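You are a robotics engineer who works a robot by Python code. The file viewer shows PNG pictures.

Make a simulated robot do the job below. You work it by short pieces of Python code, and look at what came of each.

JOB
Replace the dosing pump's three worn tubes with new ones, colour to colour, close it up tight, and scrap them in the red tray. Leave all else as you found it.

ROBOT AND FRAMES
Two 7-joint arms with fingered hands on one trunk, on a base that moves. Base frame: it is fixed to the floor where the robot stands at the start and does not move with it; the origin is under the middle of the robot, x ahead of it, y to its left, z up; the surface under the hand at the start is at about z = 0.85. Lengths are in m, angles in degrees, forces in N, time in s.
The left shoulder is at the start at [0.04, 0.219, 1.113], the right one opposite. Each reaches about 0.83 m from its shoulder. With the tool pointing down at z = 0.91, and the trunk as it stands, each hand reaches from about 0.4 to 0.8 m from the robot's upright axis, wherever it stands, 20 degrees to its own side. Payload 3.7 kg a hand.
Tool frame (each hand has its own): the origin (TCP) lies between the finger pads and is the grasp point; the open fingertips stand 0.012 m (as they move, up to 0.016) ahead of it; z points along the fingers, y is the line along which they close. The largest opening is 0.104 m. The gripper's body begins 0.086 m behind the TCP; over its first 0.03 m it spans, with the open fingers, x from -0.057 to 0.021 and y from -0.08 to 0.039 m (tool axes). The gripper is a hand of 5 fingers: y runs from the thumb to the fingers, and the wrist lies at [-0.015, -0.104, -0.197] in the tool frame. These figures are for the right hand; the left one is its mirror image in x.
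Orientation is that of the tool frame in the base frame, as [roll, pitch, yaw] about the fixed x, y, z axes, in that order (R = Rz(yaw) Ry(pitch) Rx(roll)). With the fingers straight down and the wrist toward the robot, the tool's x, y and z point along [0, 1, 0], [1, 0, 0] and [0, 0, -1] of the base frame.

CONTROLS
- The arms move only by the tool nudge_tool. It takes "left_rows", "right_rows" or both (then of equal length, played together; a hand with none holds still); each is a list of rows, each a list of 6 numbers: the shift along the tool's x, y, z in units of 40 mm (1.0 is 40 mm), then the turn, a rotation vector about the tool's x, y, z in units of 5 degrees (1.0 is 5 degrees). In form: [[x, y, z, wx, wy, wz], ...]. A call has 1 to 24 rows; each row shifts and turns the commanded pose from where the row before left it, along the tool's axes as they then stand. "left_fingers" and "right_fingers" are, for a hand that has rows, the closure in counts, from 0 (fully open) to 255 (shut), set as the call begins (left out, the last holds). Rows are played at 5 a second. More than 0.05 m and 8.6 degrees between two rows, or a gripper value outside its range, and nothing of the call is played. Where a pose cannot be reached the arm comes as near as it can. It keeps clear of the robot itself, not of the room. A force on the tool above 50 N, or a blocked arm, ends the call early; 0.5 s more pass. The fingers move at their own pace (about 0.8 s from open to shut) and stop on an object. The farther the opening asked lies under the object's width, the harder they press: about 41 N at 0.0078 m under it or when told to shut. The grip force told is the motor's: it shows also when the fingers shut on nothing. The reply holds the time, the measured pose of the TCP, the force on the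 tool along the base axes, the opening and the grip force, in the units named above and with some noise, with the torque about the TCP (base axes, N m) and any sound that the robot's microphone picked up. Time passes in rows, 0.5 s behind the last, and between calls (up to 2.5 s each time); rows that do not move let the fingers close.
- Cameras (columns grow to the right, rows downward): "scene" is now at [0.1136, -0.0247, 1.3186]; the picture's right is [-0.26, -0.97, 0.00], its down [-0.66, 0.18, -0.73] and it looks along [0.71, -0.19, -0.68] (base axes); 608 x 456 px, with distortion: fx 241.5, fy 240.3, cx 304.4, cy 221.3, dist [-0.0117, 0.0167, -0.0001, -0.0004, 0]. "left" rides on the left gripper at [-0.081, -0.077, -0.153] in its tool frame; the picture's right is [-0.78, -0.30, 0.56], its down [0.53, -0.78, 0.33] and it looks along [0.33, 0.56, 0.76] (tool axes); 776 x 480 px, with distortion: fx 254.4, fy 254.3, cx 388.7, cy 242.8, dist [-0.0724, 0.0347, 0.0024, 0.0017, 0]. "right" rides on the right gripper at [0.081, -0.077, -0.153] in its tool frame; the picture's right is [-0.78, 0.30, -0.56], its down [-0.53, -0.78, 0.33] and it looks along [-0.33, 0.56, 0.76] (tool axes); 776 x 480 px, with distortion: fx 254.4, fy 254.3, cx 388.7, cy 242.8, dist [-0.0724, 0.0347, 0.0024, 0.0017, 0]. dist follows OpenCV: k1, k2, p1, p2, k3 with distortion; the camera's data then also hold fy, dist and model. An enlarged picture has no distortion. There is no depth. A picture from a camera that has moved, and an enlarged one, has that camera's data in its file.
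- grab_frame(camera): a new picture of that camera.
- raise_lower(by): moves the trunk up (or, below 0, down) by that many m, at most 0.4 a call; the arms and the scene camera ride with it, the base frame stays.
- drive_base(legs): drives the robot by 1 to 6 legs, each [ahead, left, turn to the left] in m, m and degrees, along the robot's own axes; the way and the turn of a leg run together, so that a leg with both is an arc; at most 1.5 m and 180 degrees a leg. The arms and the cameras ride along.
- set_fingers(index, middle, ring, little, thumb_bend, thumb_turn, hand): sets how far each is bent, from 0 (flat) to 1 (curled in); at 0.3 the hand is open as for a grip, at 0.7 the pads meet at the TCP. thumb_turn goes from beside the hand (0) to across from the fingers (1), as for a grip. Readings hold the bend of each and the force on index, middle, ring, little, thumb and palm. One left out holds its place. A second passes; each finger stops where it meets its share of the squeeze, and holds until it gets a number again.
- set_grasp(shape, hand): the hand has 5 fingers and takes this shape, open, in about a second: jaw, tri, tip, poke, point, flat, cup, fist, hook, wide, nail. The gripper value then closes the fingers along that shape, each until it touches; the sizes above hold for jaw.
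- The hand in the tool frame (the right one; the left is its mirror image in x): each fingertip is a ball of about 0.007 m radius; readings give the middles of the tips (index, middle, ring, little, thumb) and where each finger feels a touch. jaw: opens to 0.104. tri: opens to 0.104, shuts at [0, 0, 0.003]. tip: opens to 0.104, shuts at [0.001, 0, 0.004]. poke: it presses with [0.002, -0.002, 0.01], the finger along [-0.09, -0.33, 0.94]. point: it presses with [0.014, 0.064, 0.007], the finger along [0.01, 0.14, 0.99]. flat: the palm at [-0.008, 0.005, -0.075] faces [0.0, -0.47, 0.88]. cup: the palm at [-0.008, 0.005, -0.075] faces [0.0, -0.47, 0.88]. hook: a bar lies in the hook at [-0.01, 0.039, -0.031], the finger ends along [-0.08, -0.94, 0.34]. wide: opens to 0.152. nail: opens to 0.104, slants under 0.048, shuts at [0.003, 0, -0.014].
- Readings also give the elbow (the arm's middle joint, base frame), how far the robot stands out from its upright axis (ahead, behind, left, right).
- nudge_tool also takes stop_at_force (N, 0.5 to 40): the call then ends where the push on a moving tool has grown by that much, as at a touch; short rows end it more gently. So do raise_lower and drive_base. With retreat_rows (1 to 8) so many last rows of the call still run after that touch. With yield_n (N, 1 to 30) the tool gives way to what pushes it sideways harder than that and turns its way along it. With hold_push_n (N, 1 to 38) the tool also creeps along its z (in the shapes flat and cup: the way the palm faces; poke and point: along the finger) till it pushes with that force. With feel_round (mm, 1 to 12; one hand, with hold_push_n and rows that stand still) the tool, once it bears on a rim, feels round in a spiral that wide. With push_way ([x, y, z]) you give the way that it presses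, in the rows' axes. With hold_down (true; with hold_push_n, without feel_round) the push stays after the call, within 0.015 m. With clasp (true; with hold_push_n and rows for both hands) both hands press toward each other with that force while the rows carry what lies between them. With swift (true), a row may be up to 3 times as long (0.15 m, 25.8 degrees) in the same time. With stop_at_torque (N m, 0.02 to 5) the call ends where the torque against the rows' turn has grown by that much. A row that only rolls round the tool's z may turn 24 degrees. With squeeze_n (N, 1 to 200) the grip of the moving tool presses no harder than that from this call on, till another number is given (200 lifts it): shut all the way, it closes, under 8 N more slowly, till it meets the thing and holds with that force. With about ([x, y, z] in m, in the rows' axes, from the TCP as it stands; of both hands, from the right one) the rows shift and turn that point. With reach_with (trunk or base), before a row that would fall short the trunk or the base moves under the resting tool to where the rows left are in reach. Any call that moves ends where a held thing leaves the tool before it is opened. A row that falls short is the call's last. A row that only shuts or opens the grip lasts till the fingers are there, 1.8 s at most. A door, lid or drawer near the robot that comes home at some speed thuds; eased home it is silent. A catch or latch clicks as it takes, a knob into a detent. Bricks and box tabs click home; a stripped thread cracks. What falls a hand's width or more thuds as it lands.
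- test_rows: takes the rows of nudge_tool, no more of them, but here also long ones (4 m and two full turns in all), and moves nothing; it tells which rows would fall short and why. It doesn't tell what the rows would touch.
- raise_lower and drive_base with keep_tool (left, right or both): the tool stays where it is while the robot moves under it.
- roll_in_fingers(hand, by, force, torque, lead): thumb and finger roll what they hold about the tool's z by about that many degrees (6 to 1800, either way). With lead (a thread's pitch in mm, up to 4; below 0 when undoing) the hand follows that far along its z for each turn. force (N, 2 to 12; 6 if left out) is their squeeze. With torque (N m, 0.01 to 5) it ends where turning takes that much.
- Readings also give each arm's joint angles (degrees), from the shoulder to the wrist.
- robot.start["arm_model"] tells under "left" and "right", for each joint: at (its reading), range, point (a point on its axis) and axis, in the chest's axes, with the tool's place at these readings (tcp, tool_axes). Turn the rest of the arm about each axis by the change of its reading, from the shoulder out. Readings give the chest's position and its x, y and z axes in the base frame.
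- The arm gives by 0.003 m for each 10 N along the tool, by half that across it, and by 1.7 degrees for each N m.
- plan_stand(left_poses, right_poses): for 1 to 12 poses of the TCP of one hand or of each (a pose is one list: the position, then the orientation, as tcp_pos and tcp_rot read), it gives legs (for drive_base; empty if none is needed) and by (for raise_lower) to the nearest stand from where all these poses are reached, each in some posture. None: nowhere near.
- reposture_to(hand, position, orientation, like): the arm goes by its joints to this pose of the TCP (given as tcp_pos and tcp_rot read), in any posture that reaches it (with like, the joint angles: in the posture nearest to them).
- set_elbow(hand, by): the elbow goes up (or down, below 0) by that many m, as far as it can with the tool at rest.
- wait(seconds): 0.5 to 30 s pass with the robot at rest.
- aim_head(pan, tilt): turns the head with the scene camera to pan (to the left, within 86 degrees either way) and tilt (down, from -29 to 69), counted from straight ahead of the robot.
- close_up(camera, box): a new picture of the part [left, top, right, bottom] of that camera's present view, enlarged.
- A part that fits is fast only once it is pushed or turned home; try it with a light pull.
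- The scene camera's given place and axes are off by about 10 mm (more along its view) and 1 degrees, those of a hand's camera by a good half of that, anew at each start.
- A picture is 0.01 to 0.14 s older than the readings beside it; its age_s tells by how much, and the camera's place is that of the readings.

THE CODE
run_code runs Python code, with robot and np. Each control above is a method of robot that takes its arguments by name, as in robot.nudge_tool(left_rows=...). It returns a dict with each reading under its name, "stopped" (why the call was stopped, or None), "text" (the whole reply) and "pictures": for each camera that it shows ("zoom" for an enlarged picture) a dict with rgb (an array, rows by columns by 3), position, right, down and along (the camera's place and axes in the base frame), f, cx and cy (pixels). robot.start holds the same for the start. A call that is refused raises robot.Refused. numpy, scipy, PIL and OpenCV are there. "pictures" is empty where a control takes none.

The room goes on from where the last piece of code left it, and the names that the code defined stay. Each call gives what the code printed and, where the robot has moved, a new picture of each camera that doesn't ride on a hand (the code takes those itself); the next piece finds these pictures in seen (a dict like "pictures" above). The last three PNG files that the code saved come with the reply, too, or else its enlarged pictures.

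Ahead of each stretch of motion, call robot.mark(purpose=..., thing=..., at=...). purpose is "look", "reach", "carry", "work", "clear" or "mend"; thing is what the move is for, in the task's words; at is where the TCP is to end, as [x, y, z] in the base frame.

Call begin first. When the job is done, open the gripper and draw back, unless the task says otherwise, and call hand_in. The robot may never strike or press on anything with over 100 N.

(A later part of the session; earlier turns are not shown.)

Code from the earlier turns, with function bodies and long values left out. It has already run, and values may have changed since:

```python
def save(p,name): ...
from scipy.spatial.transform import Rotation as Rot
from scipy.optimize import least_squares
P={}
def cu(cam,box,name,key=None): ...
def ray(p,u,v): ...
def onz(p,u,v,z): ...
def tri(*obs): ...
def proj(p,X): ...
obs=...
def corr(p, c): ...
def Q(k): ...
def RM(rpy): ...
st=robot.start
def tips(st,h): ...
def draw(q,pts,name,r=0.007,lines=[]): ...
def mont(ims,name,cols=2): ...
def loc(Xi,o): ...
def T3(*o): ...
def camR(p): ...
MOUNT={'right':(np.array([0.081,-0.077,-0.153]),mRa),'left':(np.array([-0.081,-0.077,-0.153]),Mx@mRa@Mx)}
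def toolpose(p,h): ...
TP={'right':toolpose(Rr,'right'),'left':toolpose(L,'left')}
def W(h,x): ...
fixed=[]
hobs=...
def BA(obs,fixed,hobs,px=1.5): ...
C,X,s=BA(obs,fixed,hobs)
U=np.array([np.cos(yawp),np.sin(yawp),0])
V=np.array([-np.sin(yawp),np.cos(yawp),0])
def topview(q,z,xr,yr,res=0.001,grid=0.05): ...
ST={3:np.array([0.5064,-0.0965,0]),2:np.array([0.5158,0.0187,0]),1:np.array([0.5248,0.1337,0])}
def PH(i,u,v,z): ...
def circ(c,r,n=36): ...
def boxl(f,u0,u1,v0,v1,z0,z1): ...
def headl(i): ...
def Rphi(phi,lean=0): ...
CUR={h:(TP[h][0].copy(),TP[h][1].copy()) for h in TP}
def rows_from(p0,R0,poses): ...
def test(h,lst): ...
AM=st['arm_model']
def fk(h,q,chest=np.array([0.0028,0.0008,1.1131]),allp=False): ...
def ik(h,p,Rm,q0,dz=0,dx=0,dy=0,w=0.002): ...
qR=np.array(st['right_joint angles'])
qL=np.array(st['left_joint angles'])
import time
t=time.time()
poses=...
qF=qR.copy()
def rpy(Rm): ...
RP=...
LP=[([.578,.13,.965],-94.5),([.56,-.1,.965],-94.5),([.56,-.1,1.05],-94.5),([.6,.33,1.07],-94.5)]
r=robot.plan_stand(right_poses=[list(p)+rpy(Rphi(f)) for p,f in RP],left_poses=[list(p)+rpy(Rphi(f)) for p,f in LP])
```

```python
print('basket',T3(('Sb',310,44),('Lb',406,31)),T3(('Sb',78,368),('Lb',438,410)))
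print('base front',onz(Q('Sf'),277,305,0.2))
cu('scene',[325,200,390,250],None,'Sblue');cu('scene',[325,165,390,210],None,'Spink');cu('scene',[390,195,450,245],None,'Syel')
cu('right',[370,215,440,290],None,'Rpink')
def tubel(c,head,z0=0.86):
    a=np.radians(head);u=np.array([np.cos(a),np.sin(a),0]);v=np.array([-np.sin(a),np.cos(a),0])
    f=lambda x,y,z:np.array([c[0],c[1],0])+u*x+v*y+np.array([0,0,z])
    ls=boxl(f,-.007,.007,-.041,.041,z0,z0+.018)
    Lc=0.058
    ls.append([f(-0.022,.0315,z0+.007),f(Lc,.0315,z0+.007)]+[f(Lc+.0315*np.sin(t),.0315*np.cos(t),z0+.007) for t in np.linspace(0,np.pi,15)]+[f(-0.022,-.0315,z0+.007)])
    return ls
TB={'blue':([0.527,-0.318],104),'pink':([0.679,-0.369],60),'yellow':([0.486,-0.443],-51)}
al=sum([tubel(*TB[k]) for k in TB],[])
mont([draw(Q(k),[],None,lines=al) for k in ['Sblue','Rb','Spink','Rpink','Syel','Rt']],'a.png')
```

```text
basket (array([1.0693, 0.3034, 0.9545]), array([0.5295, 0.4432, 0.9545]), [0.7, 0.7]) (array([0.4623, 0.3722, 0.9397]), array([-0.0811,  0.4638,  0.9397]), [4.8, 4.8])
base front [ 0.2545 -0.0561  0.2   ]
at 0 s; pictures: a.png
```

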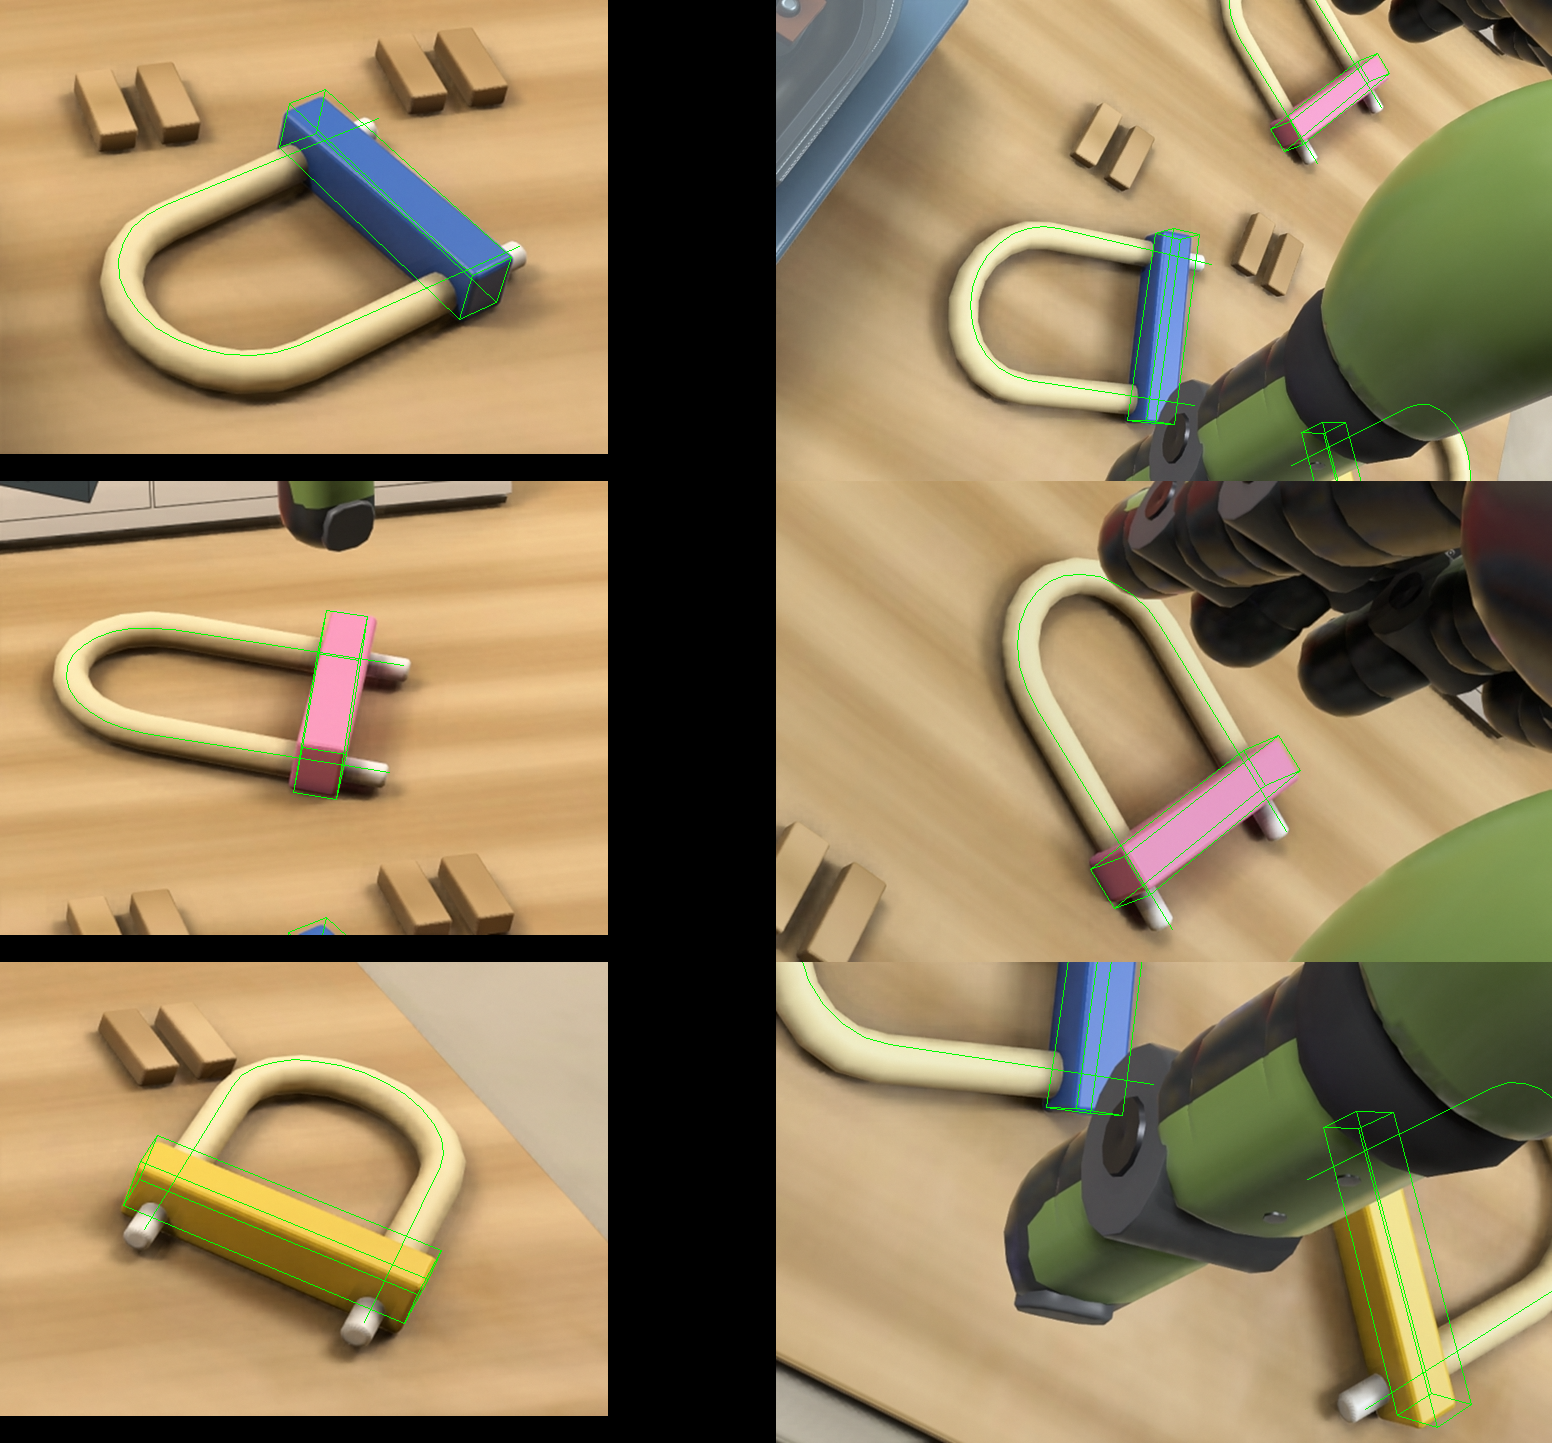

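```python
LOG=[]
def show(r,hs=('right','left'),full=False):
    LOG.append(r)
    if full: print(r['text']);return
    print('t',r.get('clock'),'stopped:',r['stopped'])
    for h in hs:
        print(' ',h,r[h+'_tcp_pos'],r[h+'_tcp_rot'],'F',r[h+'_contact_force'],'M',r[h+'_moment'],'open',r[h+'_opening'],'grip',r[h+'_grasp_force'],r[h+'_finger forces'])
    known=('clock','left_','right_','trunk travel','robot x','stands out','chest','head pan')
    for l in r['text'].split('\n'):
        if not l.startswith(known): print('  >',l)
robot.mark(purpose='reach',thing='thumb nut of the bleach head',at=[0.506,-0.0965,0.97])
r=robot.drive_base(legs=[[0.09,0.025,0]]);show(r,full=True)
r=robot.set_grasp(shape='tip',hand='right');show(r);print(r['right_fingertips'],r['right_bend'])
r=robot.set_grasp(shape='tri',hand='left');show(r);print(r['left_fingertips'],r['left_bend'])
```

```text
clock: 1.8
left_tcp_pos: [0.579, 0.1901, 1.1]
left_tcp_rot: [-179.9, -0.1, 90.0]
left_contact_force: [0.2, 0.4, 0.2]
left_moment: [0.0, -0.02, 0.04]
left_opening: 0.1037
left_grasp_force: 0.0
left_shape: jaw
left_bend: [0.3, 0.3, 0.3, 0.3, 0.3, 0.97]
left_finger forces: [0.0, 0.0, 0.0, 0.1, 0.1, 0.1]
left_fingertips: [[-0.0061, 0.0573, 0.0026], [0.0105, 0.0588, 0.0036], [0.0277, 0.0597, -0.0004], [0.0428, 0.0564, -0.0193], [0.0001, -0.0593, 0.0014]]
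left_joint angles: [85.5, 35.1, -45.7, 107.9, 61.3, -113.8, 53.4]
left_elbow: [0.3982, 0.4136, 1.1041]
right_tcp_pos: [0.5832, -0.1861, 1.1093]
right_tcp_rot: [-179.8, 0.0, 90.0]
right_contact_force: [-1.3, 0.0, -0.8]
right_moment: [0.0, -0.01, -0.01]
right_opening: 0.1035
right_grasp_force: 0.1
right_shape: jaw
right_bend: [0.3, 0.3, 0.3, 0.3, 0.3, 0.97]
right_finger forces: [0.0, 0.1, 0.0, 0.0, 0.1, 0.0]
right_fingertips: [[0.0057, 0.0583, 0.0025], [-0.0104, 0.059, 0.0041], [-0.0278, 0.0598, 0.0005], [-0.0429, 0.0564, -0.0194], [-0.0001, -0.0593, 0.0023]]
right_joint angles: [90.9, 44.6, -51.7, 106.2, -111.7, 106.6, -130.1]
right_elbow: [0.3647, -0.4059, 1.1288]
trunk travel left (down, up): [-0.35, 0.121]
robot x, y, heading: [0.091, 0.0254, 0.1]
stands out: [0.571, 0.373, 0.466, 0.509]
chest position: [0.0916, 0.0241, 1.1125]
chest axes: [[1.0, 0.0, -0.0025], [0.0, 1.0, 0.0002], [0.0025, -0.0002, 1.0]]
head pan, tilt: [-15.0, 43.0]
t 2.7 stopped: None
  right [0.5829, -0.1863, 1.1094] [-179.8, 0.0, 90.0] F [0.2, -0.6, -0.3] M [-0.04, -0.04, -0.01] open 0.0973 grip 0.1 [0.1, 0.1, 0.0, 0.1, 0.0, 0.1]
  left [0.5788, 0.19, 1.1001] [-179.9, -0.1, 90.0] F [-0.3, 0.2, -0.2] M [0.02, -0.02, -0.01] open 0.1037 grip 0.1 [0.0, 0.0, 0.0, 0.0, 0.0, 0.1]
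[[-0.0006, 0.0583, 0.0019], [-0.0089, -0.0028, -0.0447], [-0.0252, -0.0074, -0.0497], [-0.0366, -0.0092, -0.0563], [-0.0001, -0.0593, 0.0023]] [0.31, 0.92, 0.92, 0.92, 0.3, 0.97]
t 3.6 stopped: None
  right [0.583, -0.1863, 1.1094] [-179.8, 0.0, 90.0] F [-0.2, -0.2, 0.2] M [0.0, 0.0, -0.02] open 0.0973 grip 0.1 [0.1, 0.0, 0.0, 0.0, 0.1, 0.0]
  left [0.5789, 0.1901, 1.1001] [-179.9, -0.1, 90.0] F [-0.4, 0.5, 0.0] M [-0.01, -0.03, 0.03] open 0.102 grip 0.1 [0.1, 0.1, 0.0, 0.1, 0.1, 0.0]
[[-0.0092, 0.0575, 0.0038], [0.0095, 0.0591, 0.0041], [0.0253, -0.0086, -0.0501], [0.0362, -0.0073, -0.0546], [0.0001, -0.0593, 0.0014]] [0.31, 0.3, 0.92, 0.92, 0.3, 0.97]
at 4 s; pictures: scene
```

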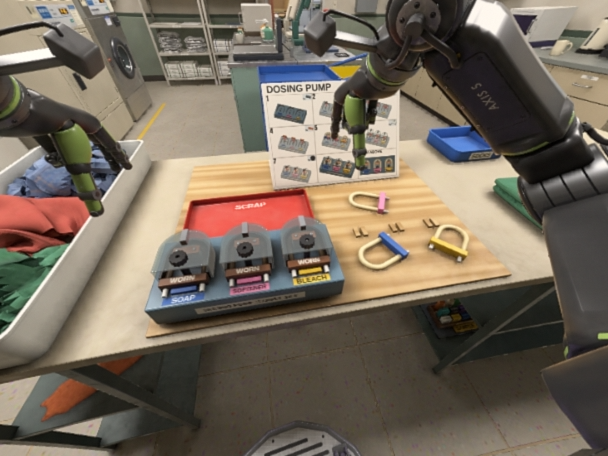

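```python
cu('scene',[320,70,400,175],'a.png','Sh');cu('right',[340,170,520,400],'b.png','Rh')
Lx=robot.grab_frame(camera='left')['pictures']['left'];Lx['cam']='left';P['L0b']=Lx
cu('scene',[145,215,345,320],None,'Sp')
hl=headl(1)+headl(2)+headl(3)
mont([draw(Q('L0b'),[],None,lines=hl),draw(Q('Sp'),[],None,lines=hl)],'c.png')
print(P['Sh']['position'],P['Rh']['position'],Lx['position'])
```

```text
[ 0.2023 -0.0006  1.3186] [ 0.5072 -0.1054  1.262 ] [0.5019 0.1096 1.253 ]
at 6 s; pictures: a.png, b.png, c.png
```

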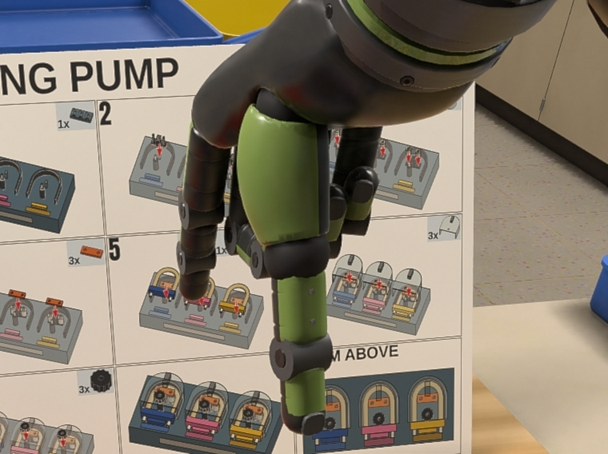

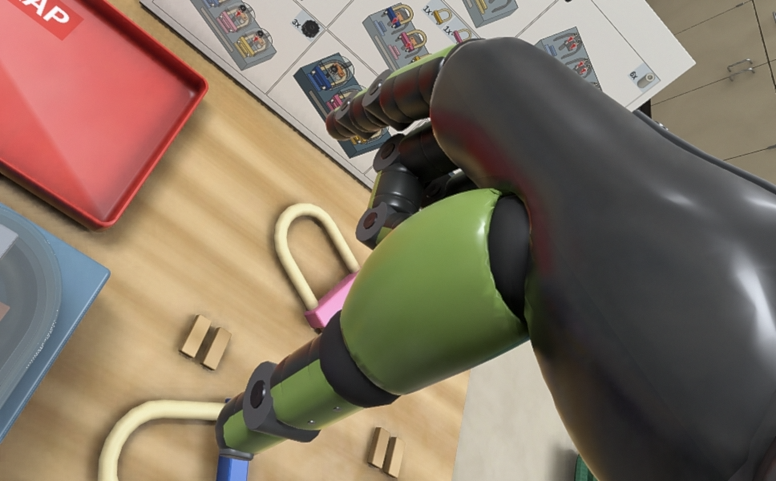

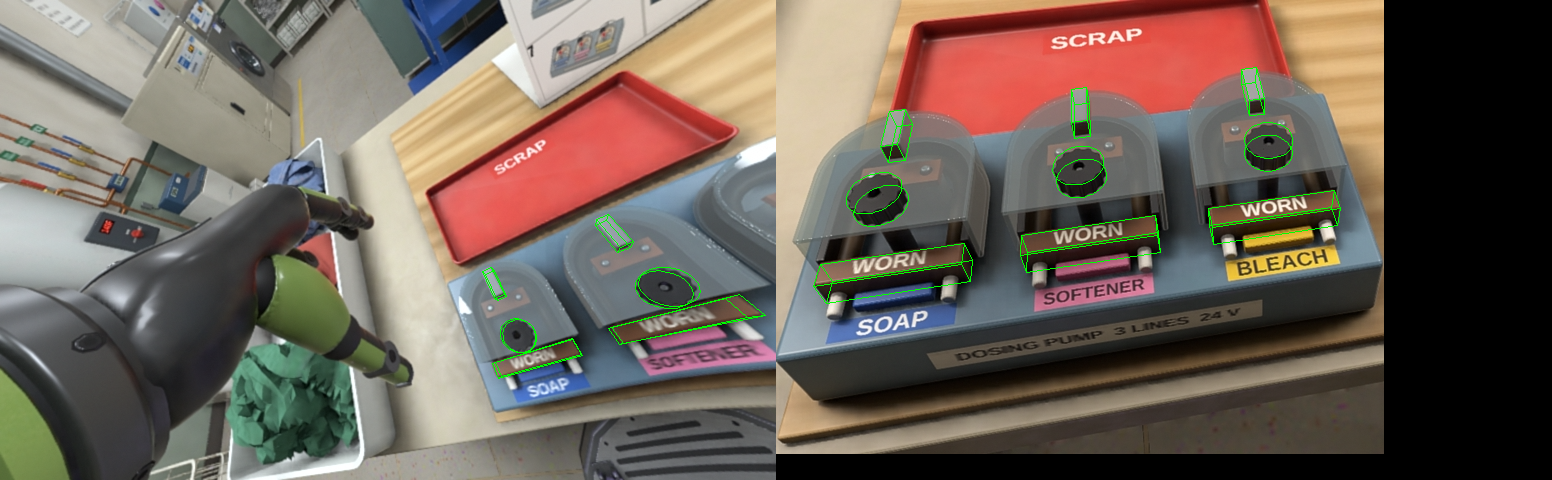

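```python
def rd(r,h): return np.array(r[h+'_tcp_pos']),RM(r[h+'_tcp_rot'])
def tool(Xi,h,r=None):
    p,Rm=rd(r or LOG[-1],h);return Rm.T@(Xi-p)
for o in [(('Rh',385,152),('Sh',230,235)),(('Rh',369,222),('Sh',257,262)),(('Rh',373,88),('Sh',183,212)),(('Rh',339,113),('Sh',184,255))]:
    Xi,_,e=T3(*o);print(tool(Xi,'right'),e)
ch=np.array(r['chest position']);DX,DY=ch[0]-0.0028,ch[1]-0.0008
tgt=np.array([0.5064,-0.0965,1.03])
q1,e,m=ik('right',tgt,Rphi(60),qF,0,DX,DY);print(q1,e,m)
q0=np.array(r['right_joint angles'])
for t in np.linspace(0,1,11):
    p,Rm,pts=fk('right',q0+(q1-q0)*t,ch,True);print(round(t,1),p,'cam',p+Rm@MOUNT['right'][0],'wrist',pts[5])
```

```text
[-0.0039  0.0329 -0.0293] [0.8, 0.8]
[-0.0049  0.0057 -0.0289] [0.6, 0.6]
[ 0.0118  0.048  -0.035 ] [0.5, 0.5]
[ 0.0115  0.0451 -0.0177] [1.2, 1.2]
[ 72.1572  44.0573 -43.6383 116.128   88.3449 -88.987    6.335 ] 1.8600892186480542e-06 26.013042107575657
0.0 [ 0.5806 -0.1879  1.1133] cam [ 0.5033 -0.1071  1.2662] wrist [ 0.4757 -0.2031  1.3103]
0.1 [ 0.5472 -0.0794  1.1285] cam [ 0.4859 -0.0932  1.3073] wrist [ 0.4759 -0.2018  1.3016]
0.2 [ 0.4938 -0.0027  1.1905] cam [ 0.4865 -0.1071  1.3484] wrist [ 0.4758 -0.2007  1.2931]
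0.3 [0.4589 0.0235 1.2834] cam [ 0.5119 -0.138   1.3672] wrist [ 0.4755 -0.1996  1.2846]
0.4 [0.4701 0.0038 1.3714] cam [ 0.5503 -0.1664  1.3485] wrist [ 0.475  -0.1986  1.2763]
0.5 [ 0.528  -0.0388  1.4159] cam [ 0.5777 -0.1769  1.2961] wrist [ 0.4742 -0.1978  1.268 ]
0.6 [ 0.6052 -0.0771  1.395 ] cam [ 0.5745 -0.1672  1.2311] wrist [ 0.4733 -0.197   1.2598]
0.7 [ 0.6614 -0.0945  1.3137] cam [ 0.5381 -0.1469  1.1798] wrist [ 0.4721 -0.1962  1.2517]
0.8 [ 0.6645 -0.0921  1.2013] cam [ 0.4838 -0.1291  1.1579] wrist [ 0.4707 -0.1956  1.2437]
0.9 [ 0.6064 -0.0861  1.0967] cam [ 0.4327 -0.1211  1.1639] wrist [ 0.4691 -0.195   1.2358]
1.0 [ 0.5064 -0.0965  1.0307] cam [ 0.3978 -0.1227  1.1837] wrist [ 0.4673 -0.1945  1.228 ]
at 6 s; pictures: none, as the robot has not moved
```

```python
robot.mark(purpose='reach',thing='thumb nut of the bleach head',at=[0.5064,-0.0965,0.97])
try:
    r=robot.reposture_to(hand='right',position=[float(a) for a in tgt],orientation=rpy(Rphi(60)),like=[float(a) for a in q1]);show(r);print(r['right_joint angles'],r['chest position'])
except robot.Refused as e: print('refused',e)
```

```text
t 12.1 stopped: None
  right [0.506, -0.0953, 1.0303] [-179.9, -0.1, 149.7] F [-0.2, -0.2, 0.2] M [0.0, 0.0, 0.02] open 0.0973 grip 0.1 [0.1, 0.0, 0.0, 0.0, 0.0, 0.1]
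  left [0.5789, 0.1901, 1.1001] [-179.9, -0.1, 90.0] F [0.9, 0.0, -0.5] M [0.0, 0.01, 0.01] open 0.102 grip 0.2 [0.1, 0.1, 0.1, 0.0, 0.0, 0.0]
[73.2, 44.6, -44.2, 116.5, 89.0, -88.7, 7.0] [0.0907, 0.0242, 1.1124]
at 12 s; pictures: scene
```

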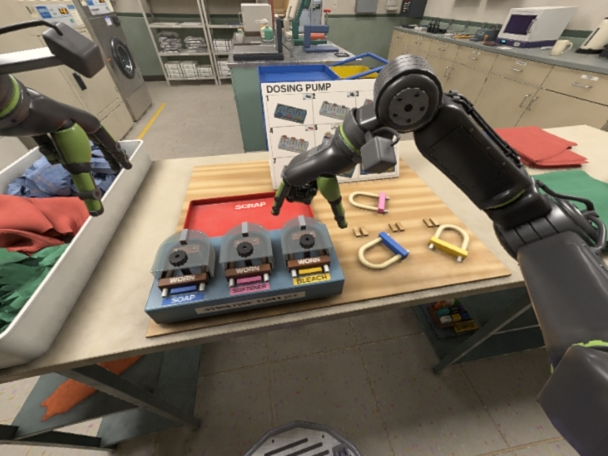

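```python
def gf(cam,key):
    p=robot.grab_frame(camera=cam)['pictures'][cam];p['cam']=cam;P[key]=p;return p
def zoom(cam,Xc,half,key):
    # enlarged picture round a world point; half = half-height in m
    p=gf(cam,'_'+cam);q=corr(p,C[cam]);u,v=proj(q,np.array(Xc))[0]
    hh=max(half*p['f']/((np.array(Xc)-q['position'])@q['along']),20);H,Wd=p['rgb'].shape[:2]
    box=[int(max(0,u-hh)),int(max(0,v-hh)),int(min(Wd,u+hh)),int(min(H,v+hh))]
    return cu(cam,box,None,key)
gf('right','R1');zoom('right',PH(3,0.01,0,0.955),0.06,'R1z');zoom('right',PH(2,0.01,0,0.955),0.06,'R1y');zoom('scene',PH(3,0.01,0,0.955),0.06,'S1z')
mont([draw(Q(k),[],None,lines=hl) for k in ['R1','R1z','R1y','S1z']],'a.png')
save(P['R1z'],'b.png');save(P['R1y'],'c.png')
```

```text
at 15 s; pictures: a.png, b.png, c.png
```

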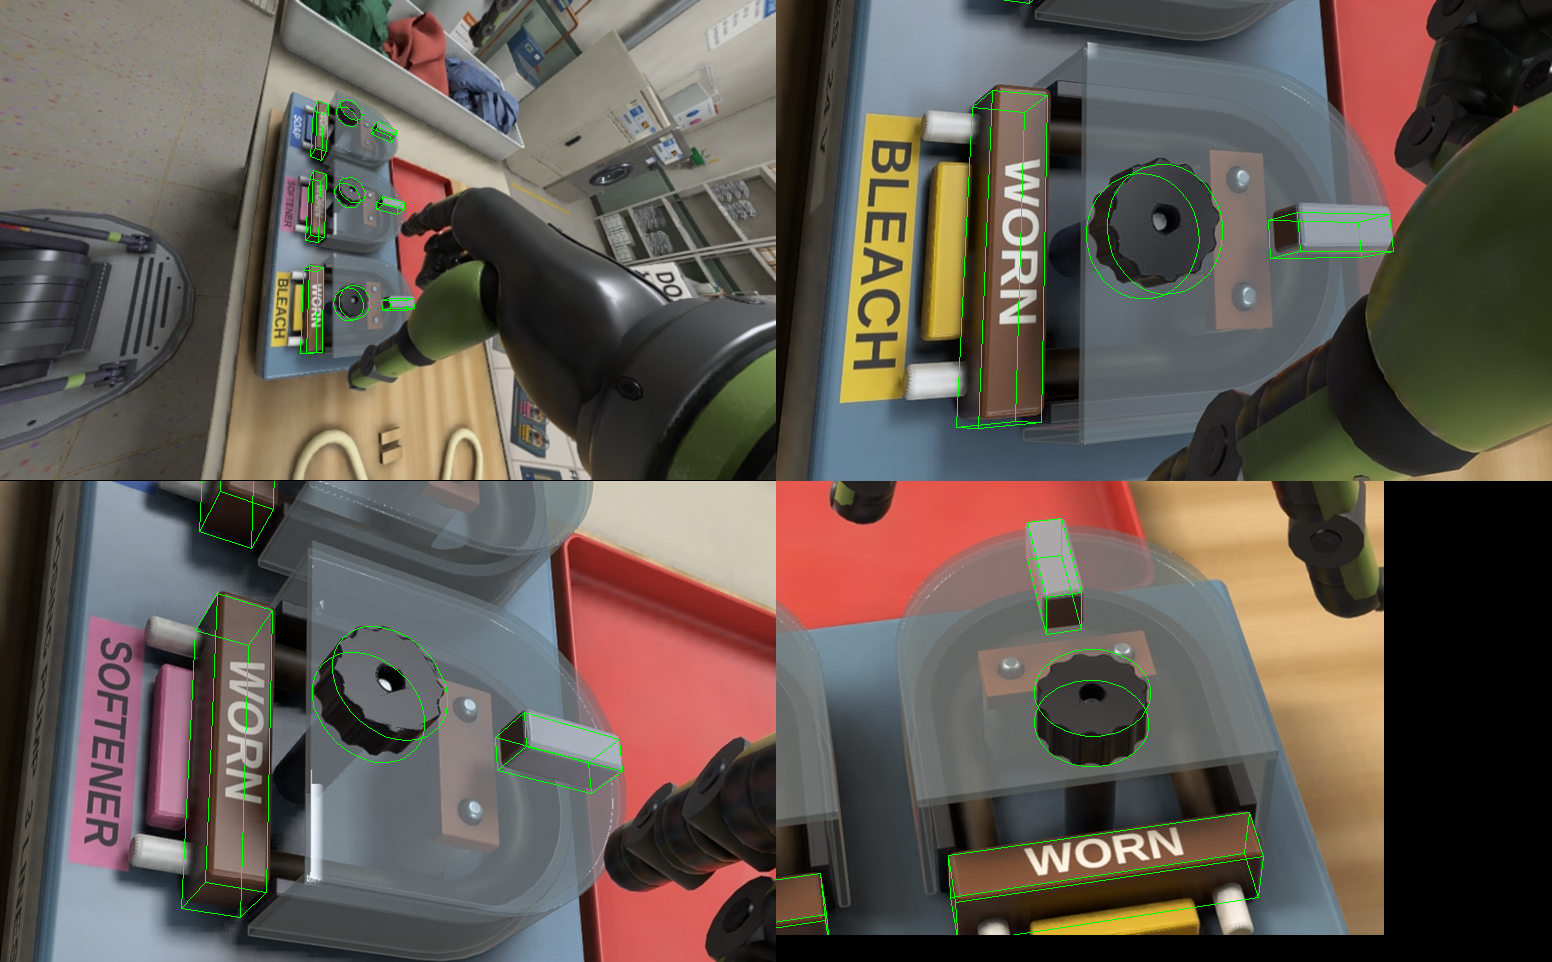

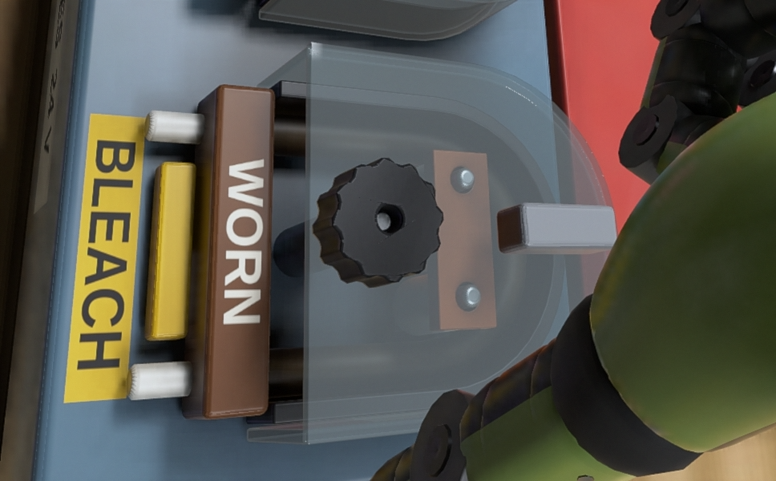

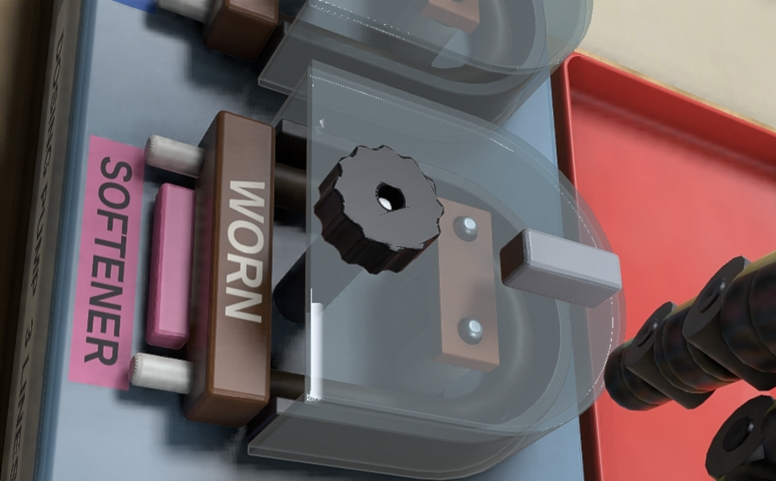

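```python
for n,k,u,v in [('p3l','R1z',462,178),('p3r','R1z',468,295),('n3','R1z',389,217),('l3bl','R1z',90,114),('l3br','R1z',64,403),('c3l','R1z',312,43),('c3r','R1z',306,442),
 ('p2l','R1y',467,226),('p2r','R1y',473,329),('n2','R1y',390,198),('l2bl','R1y',89,135),('l2br','R1y',70,382),('c2l','R1y',310,61),('c2r','R1y',307,402),
 ('p3l','S1z',235,186),('p3r','S1z',347,170),('n3','S1z',316,212),('c3l','S1z',143,322),('c3r','S1z',501,272)]: obs[n].append((k,u,v))
C,X,s=BA(obs,fixed,hobs)
for c in C: print(c,C[c][:3]*1000,np.degrees(C[c][3:]))
for n in ['n1','n2','n3','st2','st3','c3l','c3r','c2l','c2r','c1l','c1r','l3bl','l2bl','l1bl','p3l','p3r']: print(n,X[n])
print(np.sqrt(np.mean(s.fun**2)),np.abs(s.fun).max())
from scipy.spatial.transform import Slerp
from scipy.ndimage import gaussian_filter1d
def path(p0,R0,wps,step=0.035,astep=7.0,rnd=0.02,nmin=2):
    # wps: list of (p,R); corners rounded; eased at both ends
    ps=[np.array(p0,float)]+[np.array(w[0],float) for w in wps];Rs=[R0]+[w[1] for w in wps]
    rv=[np.degrees(np.linalg.norm(Rot.from_matrix(a.T@b).as_rotvec())) for a,b in zip(Rs,Rs[1:])]
    ln=[max(np.linalg.norm(b-a)/step,t/astep,1e-6) for a,b,t in zip(ps,ps[1:],rv)]
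    s=np.r_[0,np.cumsum(ln)];N=600;ss=np.linspace(0,s[-1],N)
    pp=np.stack([np.interp(ss,s,[p[i] for p in ps]) for i in range(3)],1)
    if len(wps)>1 and rnd>0:
        sg=rnd/step/2/s[-1]*N;pad=min(N-1,int(4*sg)+1)
        ex=np.r_[2*pp[0]-pp[pad:0:-1],pp,2*pp[-1]-pp[-2:-pad-2:-1]];pp=gaussian_filter1d(ex,sg,axis=0)[pad:pad+N]
    sl=Slerp(s,Rot.from_matrix(Rs))
    n=max(nmin,int(np.ceil(s[-1]+1.4)))
    w=np.ones(n)
    if n>=3: w[0]=0.55;w[-1]=0.35
    if n>=5: w[-2]=0.7
    t=np.cumsum(w)/w.sum()*s[-1];t[-1]=s[-1]
    out=[(np.array([np.interp(x,ss,pp[:,i]) for i in range(3)]),sl(min(x,s[-1])).as_matrix()) for x in t]
    out[-1]=(ps[-1],Rs[-1]);return out
def cnt(w): return int(round(np.clip(255*(1-w/0.104),0,255)))
def sync(h,r=None): CUR[h]=rd(r or LOG[-1],h)
def go(right=None,left=None,rf=None,lf=None,step=0.035,astep=7.0,rnd=0.02,still=0,dry=False,ldelay=0,rdelay=0,nmin=2,quiet=False,**kw):
    pl={}
    for h,w,dl in (('right',right,rdelay),('left',left,ldelay)):
        if w is not None: pl[h]=[CUR[h]]*dl+(path(*CUR[h],w,step,astep,rnd,nmin) if len(w) else [])
    n=max(len(v) for v in pl.values())+still
    for h in pl: pl[h]=pl[h]+[pl[h][-1] if pl[h] else CUR[h]]*(n-len(pl[h]))
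    rows={h+'_rows':rows_from(*CUR[h],pl[h]) for h in pl}
    if dry:
        print(n,'rows:',[l for l in robot.test_rows(**{k:v[:24] for k,v in rows.items()})['text'].split('\n') if 'fingertips' not in l]);return pl
    for i in range(0,n,24):
        a={k:v[i:i+24] for k,v in rows.items()}
        if rf is not None: a['right_fingers']=rf
        if lf is not None: a['left_fingers']=lf
        r=robot.nudge_tool(**a,**kw)
        if r['stopped']: break
    show(r,tuple(pl))
    for h in pl:
        e=rd(r,h)[0]-pl[h][-1][0];ea=np.degrees(Rot.from_matrix(rd(r,h)[1]@pl[h][-1][1].T).as_rotvec())
        print('   err',h,np.round(e*1000,1),np.round(ea,1))
        if r['stopped'] or 'hold_push_n' in kw or 'yield_n' in kw: sync(h,r)
        else: CUR[h]=pl[h][-1]
    return r
CUR['right']=(tgt.copy(),Rphi(60));CUR['left']=(np.array([0.5789,0.1901,1.1001]),RM([-179.9,-0.1,90.0]))
```

```text
scene [ 4.7641 -4.0561 15.3065] [-0.5657  0.425  -0.2319]
left [8.2985 2.2356 1.5697] [-0.1939  0.3165 -0.6359]
right [-0.3643 -0.8873  2.3405] [-0.6778  0.041  -0.0264]
n1 [0.5232 0.1331 0.9761]
n2 [0.5143 0.0188 0.9753]
n3 [ 0.5042 -0.0956  0.9763]
st2 [0.5146 0.0188 0.9714]
st3 [ 0.5047 -0.0961  0.9725]
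c3l [ 0.4951 -0.0478  0.9582]
c3r [ 0.4875 -0.1414  0.9582]
c2l [0.5053 0.067  0.9572]
c2r [ 0.4976 -0.0276  0.9574]
c1l [0.5157 0.1824 0.9562]
c1r [0.5069 0.0874 0.9571]
l3bl [ 0.4506 -0.056   0.9175]
l2bl [0.4602 0.0585 0.917 ]
l1bl [0.4702 0.1729 0.9173]
p3l [ 0.5416 -0.0828  0.9505]
p3r [ 0.5389 -0.1146  0.9507]
0.7201389921405924 4.215861741702133
at 15 s; pictures: none, as the robot has not moved
```

```python
ST={3:np.array([0.5048,-0.0960,0]),2:np.array([0.5143,0.0187,0]),1:np.array([0.5236,0.1333,0])}
r=go(right=[(PH(3,0,0,0.9765),Rphi(60))],rf=cnt(0.048),step=0.016,still=1);print(r['right_fingertips'],r['right_bend'])
def headl(i,dz=0.0015):
    f=lambda u,v,z:PH(i,u,v,z+dz)
    return [circ(f(0,0,0.974),0.0147),circ(f(0,0,0.962),0.0147)]+boxl(f,0.040,0.071,-.005,.005,0.9555,0.970)+boxl(f,-0.030,-0.015,-.041,.041,0.9155,0.934)
hl=headl(1)+headl(2)+headl(3)
def look(Xc,half=0.05,cams_=('right','scene'),lines=[],name='a.png',tp=True,tag='z'):
    ims=[]
    for c in cams_:
        zoom(c,Xc,half,tag+c);pts=[]
        if tp: pts=list(tips(LOG[-1],'right')[[0,4]])+list(tips(LOG[-1],'left')[[0,1,4]])
        q=Q(tag+c);pts=[p for p in pts if (p-q['position'])@q['along']>0.03]
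        ims.append(draw(q,pts,None,lines=lines))
    mont(ims,name)
look(PH(3,0,0,0.968),0.045,lines=headl(3))
```

```text
t 18.2 stopped: None
  right [0.5036, -0.0952, 0.9762] [-179.9, -0.1, 149.7] F [0.2, 0.2, 0.3] M [-0.01, 0.01, 0.0] open 0.047 grip 0.1 [0.0, 0.0, 0.0, 0.0, 0.0, 0.0]
  > right joints allow a turn about the tool's z of: [190.0, -180.0]
   err right [-1.2  0.8 -0.3] [-0.   0.1 -0.3]
[[0.0007, 0.0324, 0.004], [-0.0089, -0.0042, -0.0467], [-0.025, -0.0071, -0.0548], [-0.0372, -0.0084, -0.0624], [0.0005, -0.0314, 0.0023]] [0.51, 0.93, 0.95, 0.96, 0.52, 1.0]
at 18 s; pictures: scene, a.png
```

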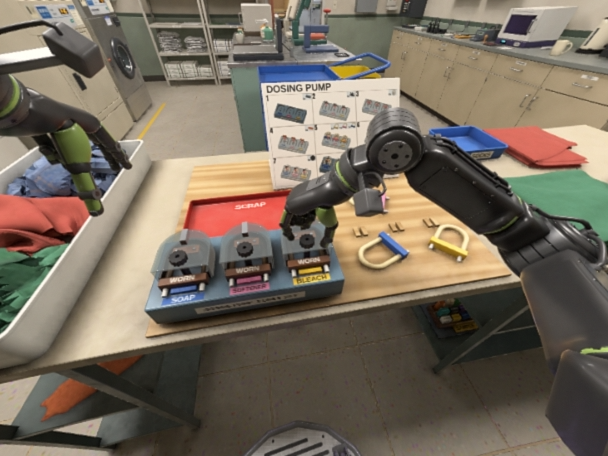

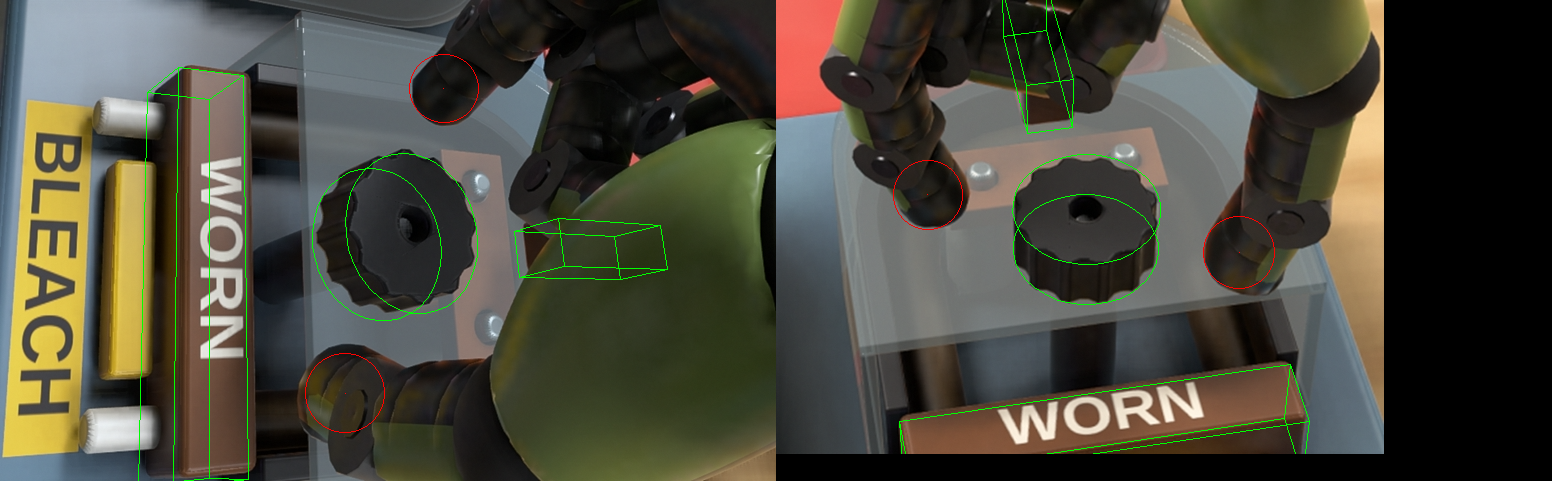

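```python
Xn,_,e=T3(('zright',414,221),('zscene',309,208));print(Xn,e,tool(Xn,'right'))
Xi,_,e=T3(('zright',444,91),('zscene',155,196));print(Xi,e,tool(Xi,'right'))
Xt,_,e=T3(('zright',341,386),('zscene',467,257));print(Xt,e,tool(Xt,'right'))
print(toolpose(P['_right'],'right')[0])
P['n3a']=P['zscene']
```

```text
[ 0.5023 -0.0947  0.9789] [0.2, 0.2] [ 0.0014 -0.0003 -0.0027]
[ 0.5191 -0.0674  0.9721] [0.2, 0.2] [0.0006 0.0318 0.004 ]
[ 0.4842 -0.1211  0.9771] [0.6, 0.6] [ 0.0037 -0.0322 -0.0009]
[ 0.5046 -0.0949  0.9744]
at 18 s; pictures: none, as the robot has not moved
```

```python
r=go(right=[(PH(3,0,0,0.973),Rphi(60))],rf=cnt(0.036),nmin=1,step=0.016)
robot.mark(purpose='work',thing='thumb nut of the bleach head',at=[0.505,-0.096,0.98])
r=robot.roll_in_fingers(hand='right',by=-720,force=8,lead=-1.0);show(r,full=True)
look(PH(3,0,0,0.968),0.045,lines=headl(3))
```

```text
t 19.1 stopped: None
  right [0.5037, -0.0958, 0.9725] [-179.9, -0.1, 149.7] F [0.2, 0.4, -0.1] M [0.01, -0.02, 0.01] open 0.033 grip 0.0 [0.0, 0.0, 0.0, 0.0, 0.0, 0.1]
  > right joints allow a turn about the tool's z of: [180.0, -180.0]
   err right [-1.1  0.2 -0.5] [-0.   0.1 -0.3]
clock: 81.5
left_tcp_pos: [0.5789, 0.1902, 1.1]
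left_tcp_rot: [-179.9, -0.1, 90.0]
left_contact_force: [-0.6, 0.3, -0.1]
left_mean force: [-0.01, -0.05, -0.26]
left_moment: [0.02, -0.02, 0.0]
left_opening: 0.102
left_grasp_force: 0.1
left_shape: tri
left_bend: [0.31, 0.3, 0.95, 0.96, 0.3, 0.97]
left_finger forces: [0.0, 0.0, 0.1, 0.1, 0.0, 0.0]
left_fingertips: [[-0.0092, 0.0575, 0.0038], [0.0095, 0.0591, 0.0041], [0.0247, -0.0076, -0.0548], [0.036, -0.0085, -0.0622], [0.0005, -0.0602, 0.0017]]
left_joint angles: [85.4, 35.1, -45.8, 107.9, 61.2, -113.7, 53.3]
left_elbow: [0.3991, 0.4148, 1.1067]
right_tcp_pos: [0.5051, -0.0949, 0.9781]
right_tcp_rot: [179.5, -0.1, -158.1]
right_contact_force: [1.0, 0.2, -0.2]
right_mean force: [0.03, 0.21, -0.28]
right_moment: [0.0, -0.02, 0.01]
right_opening: 0.0324
right_grasp_force: 0.0
right_shape: tip
right_bend: [0.56, 0.93, 0.95, 0.96, 0.57, 1.0]
right_finger forces: [0.1, 0.0, 0.0, 0.1, 0.0, 0.0]
right_fingertips: [[-0.0002, 0.024, 0.0044], [-0.0089, -0.0042, -0.0467], [-0.026, -0.0063, -0.0562], [-0.0361, -0.0074, -0.0615], [-0.0005, -0.0234, 0.0036]]
right_joint angles: [103.8, 45.1, -97.7, 97.6, 133.2, -73.0, -64.9]
right_elbow: [0.359, -0.404, 1.1692]
trunk travel left (down, up): [-0.351, 0.121]
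robot x, y, heading: [0.0908, 0.0253, 0.1]
stands out: [0.566, 0.373, 0.467, 0.5]
chest position: [0.0904, 0.0242, 1.1133]
chest axes: [[1.0, 0.0, -0.0022], [0.0001, 1.0, 0.0001], [0.0022, -0.0001, 1.0]]
head pan, tilt: [-15.0, 43.0]
fingers rolled: -592.0
strokes: 6
at 82 s; pictures: scene, a.png
```

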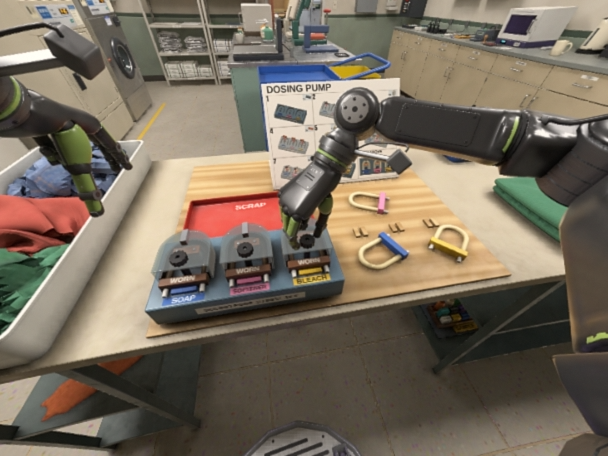

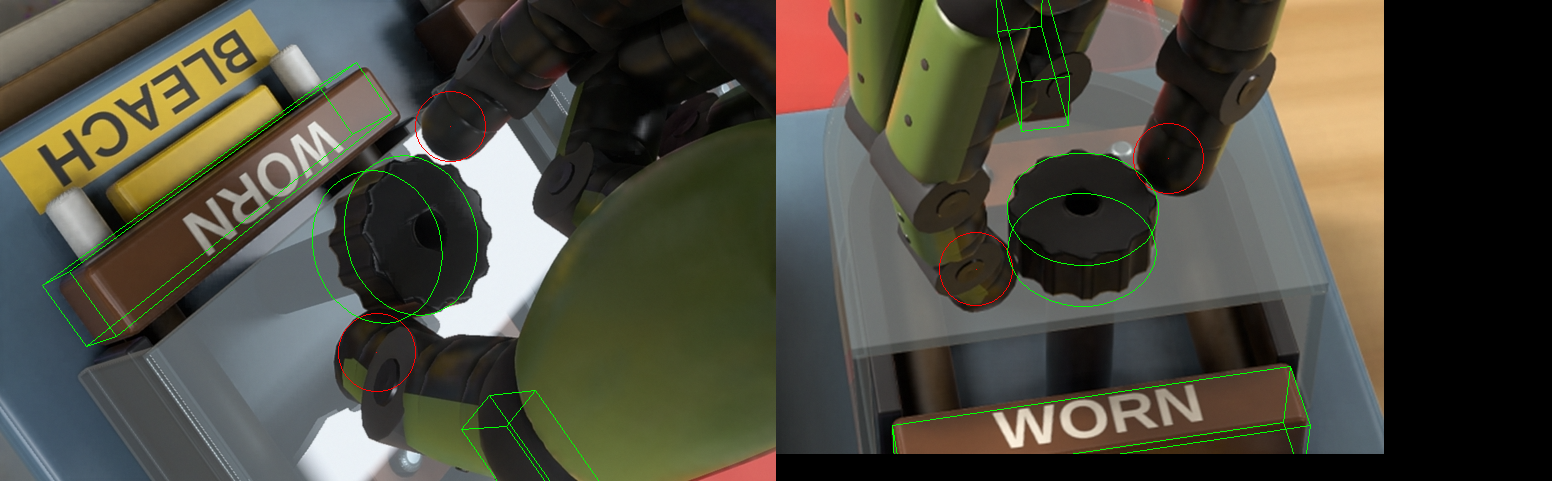

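```python
P['r112']=P['zright'];save(P['r112'],'b.png')
t=time.time()
r=robot.roll_in_fingers(hand='right',by=-1440,force=8,lead=-1.5);show(r,('right',));print(r['right_joint angles'],time.time()-t)
look(PH(3,0,0,0.968),0.045,lines=headl(3))
```

```text
t 132.0 stopped: the grip shut on nothing
  right [0.5035, -0.098, 0.9893] [-179.9, 1.0, -47.7] F [-2.1, -1.3, 1.3] M [0.01, 0.02, 0.03] open 0.0185 grip 5.2 [2.5, 0.0, 0.0, 0.1, 0.7, 0.0]
  > fingers rolled: -650.0
  > strokes: 5
  > stopped: the grip shut on nothing
[112.5, 16.5, -109.2, 83.8, 126.5, -115.1, -158.9] 104.73796510696411
at 132 s; pictures: scene, b.png, a.png
```

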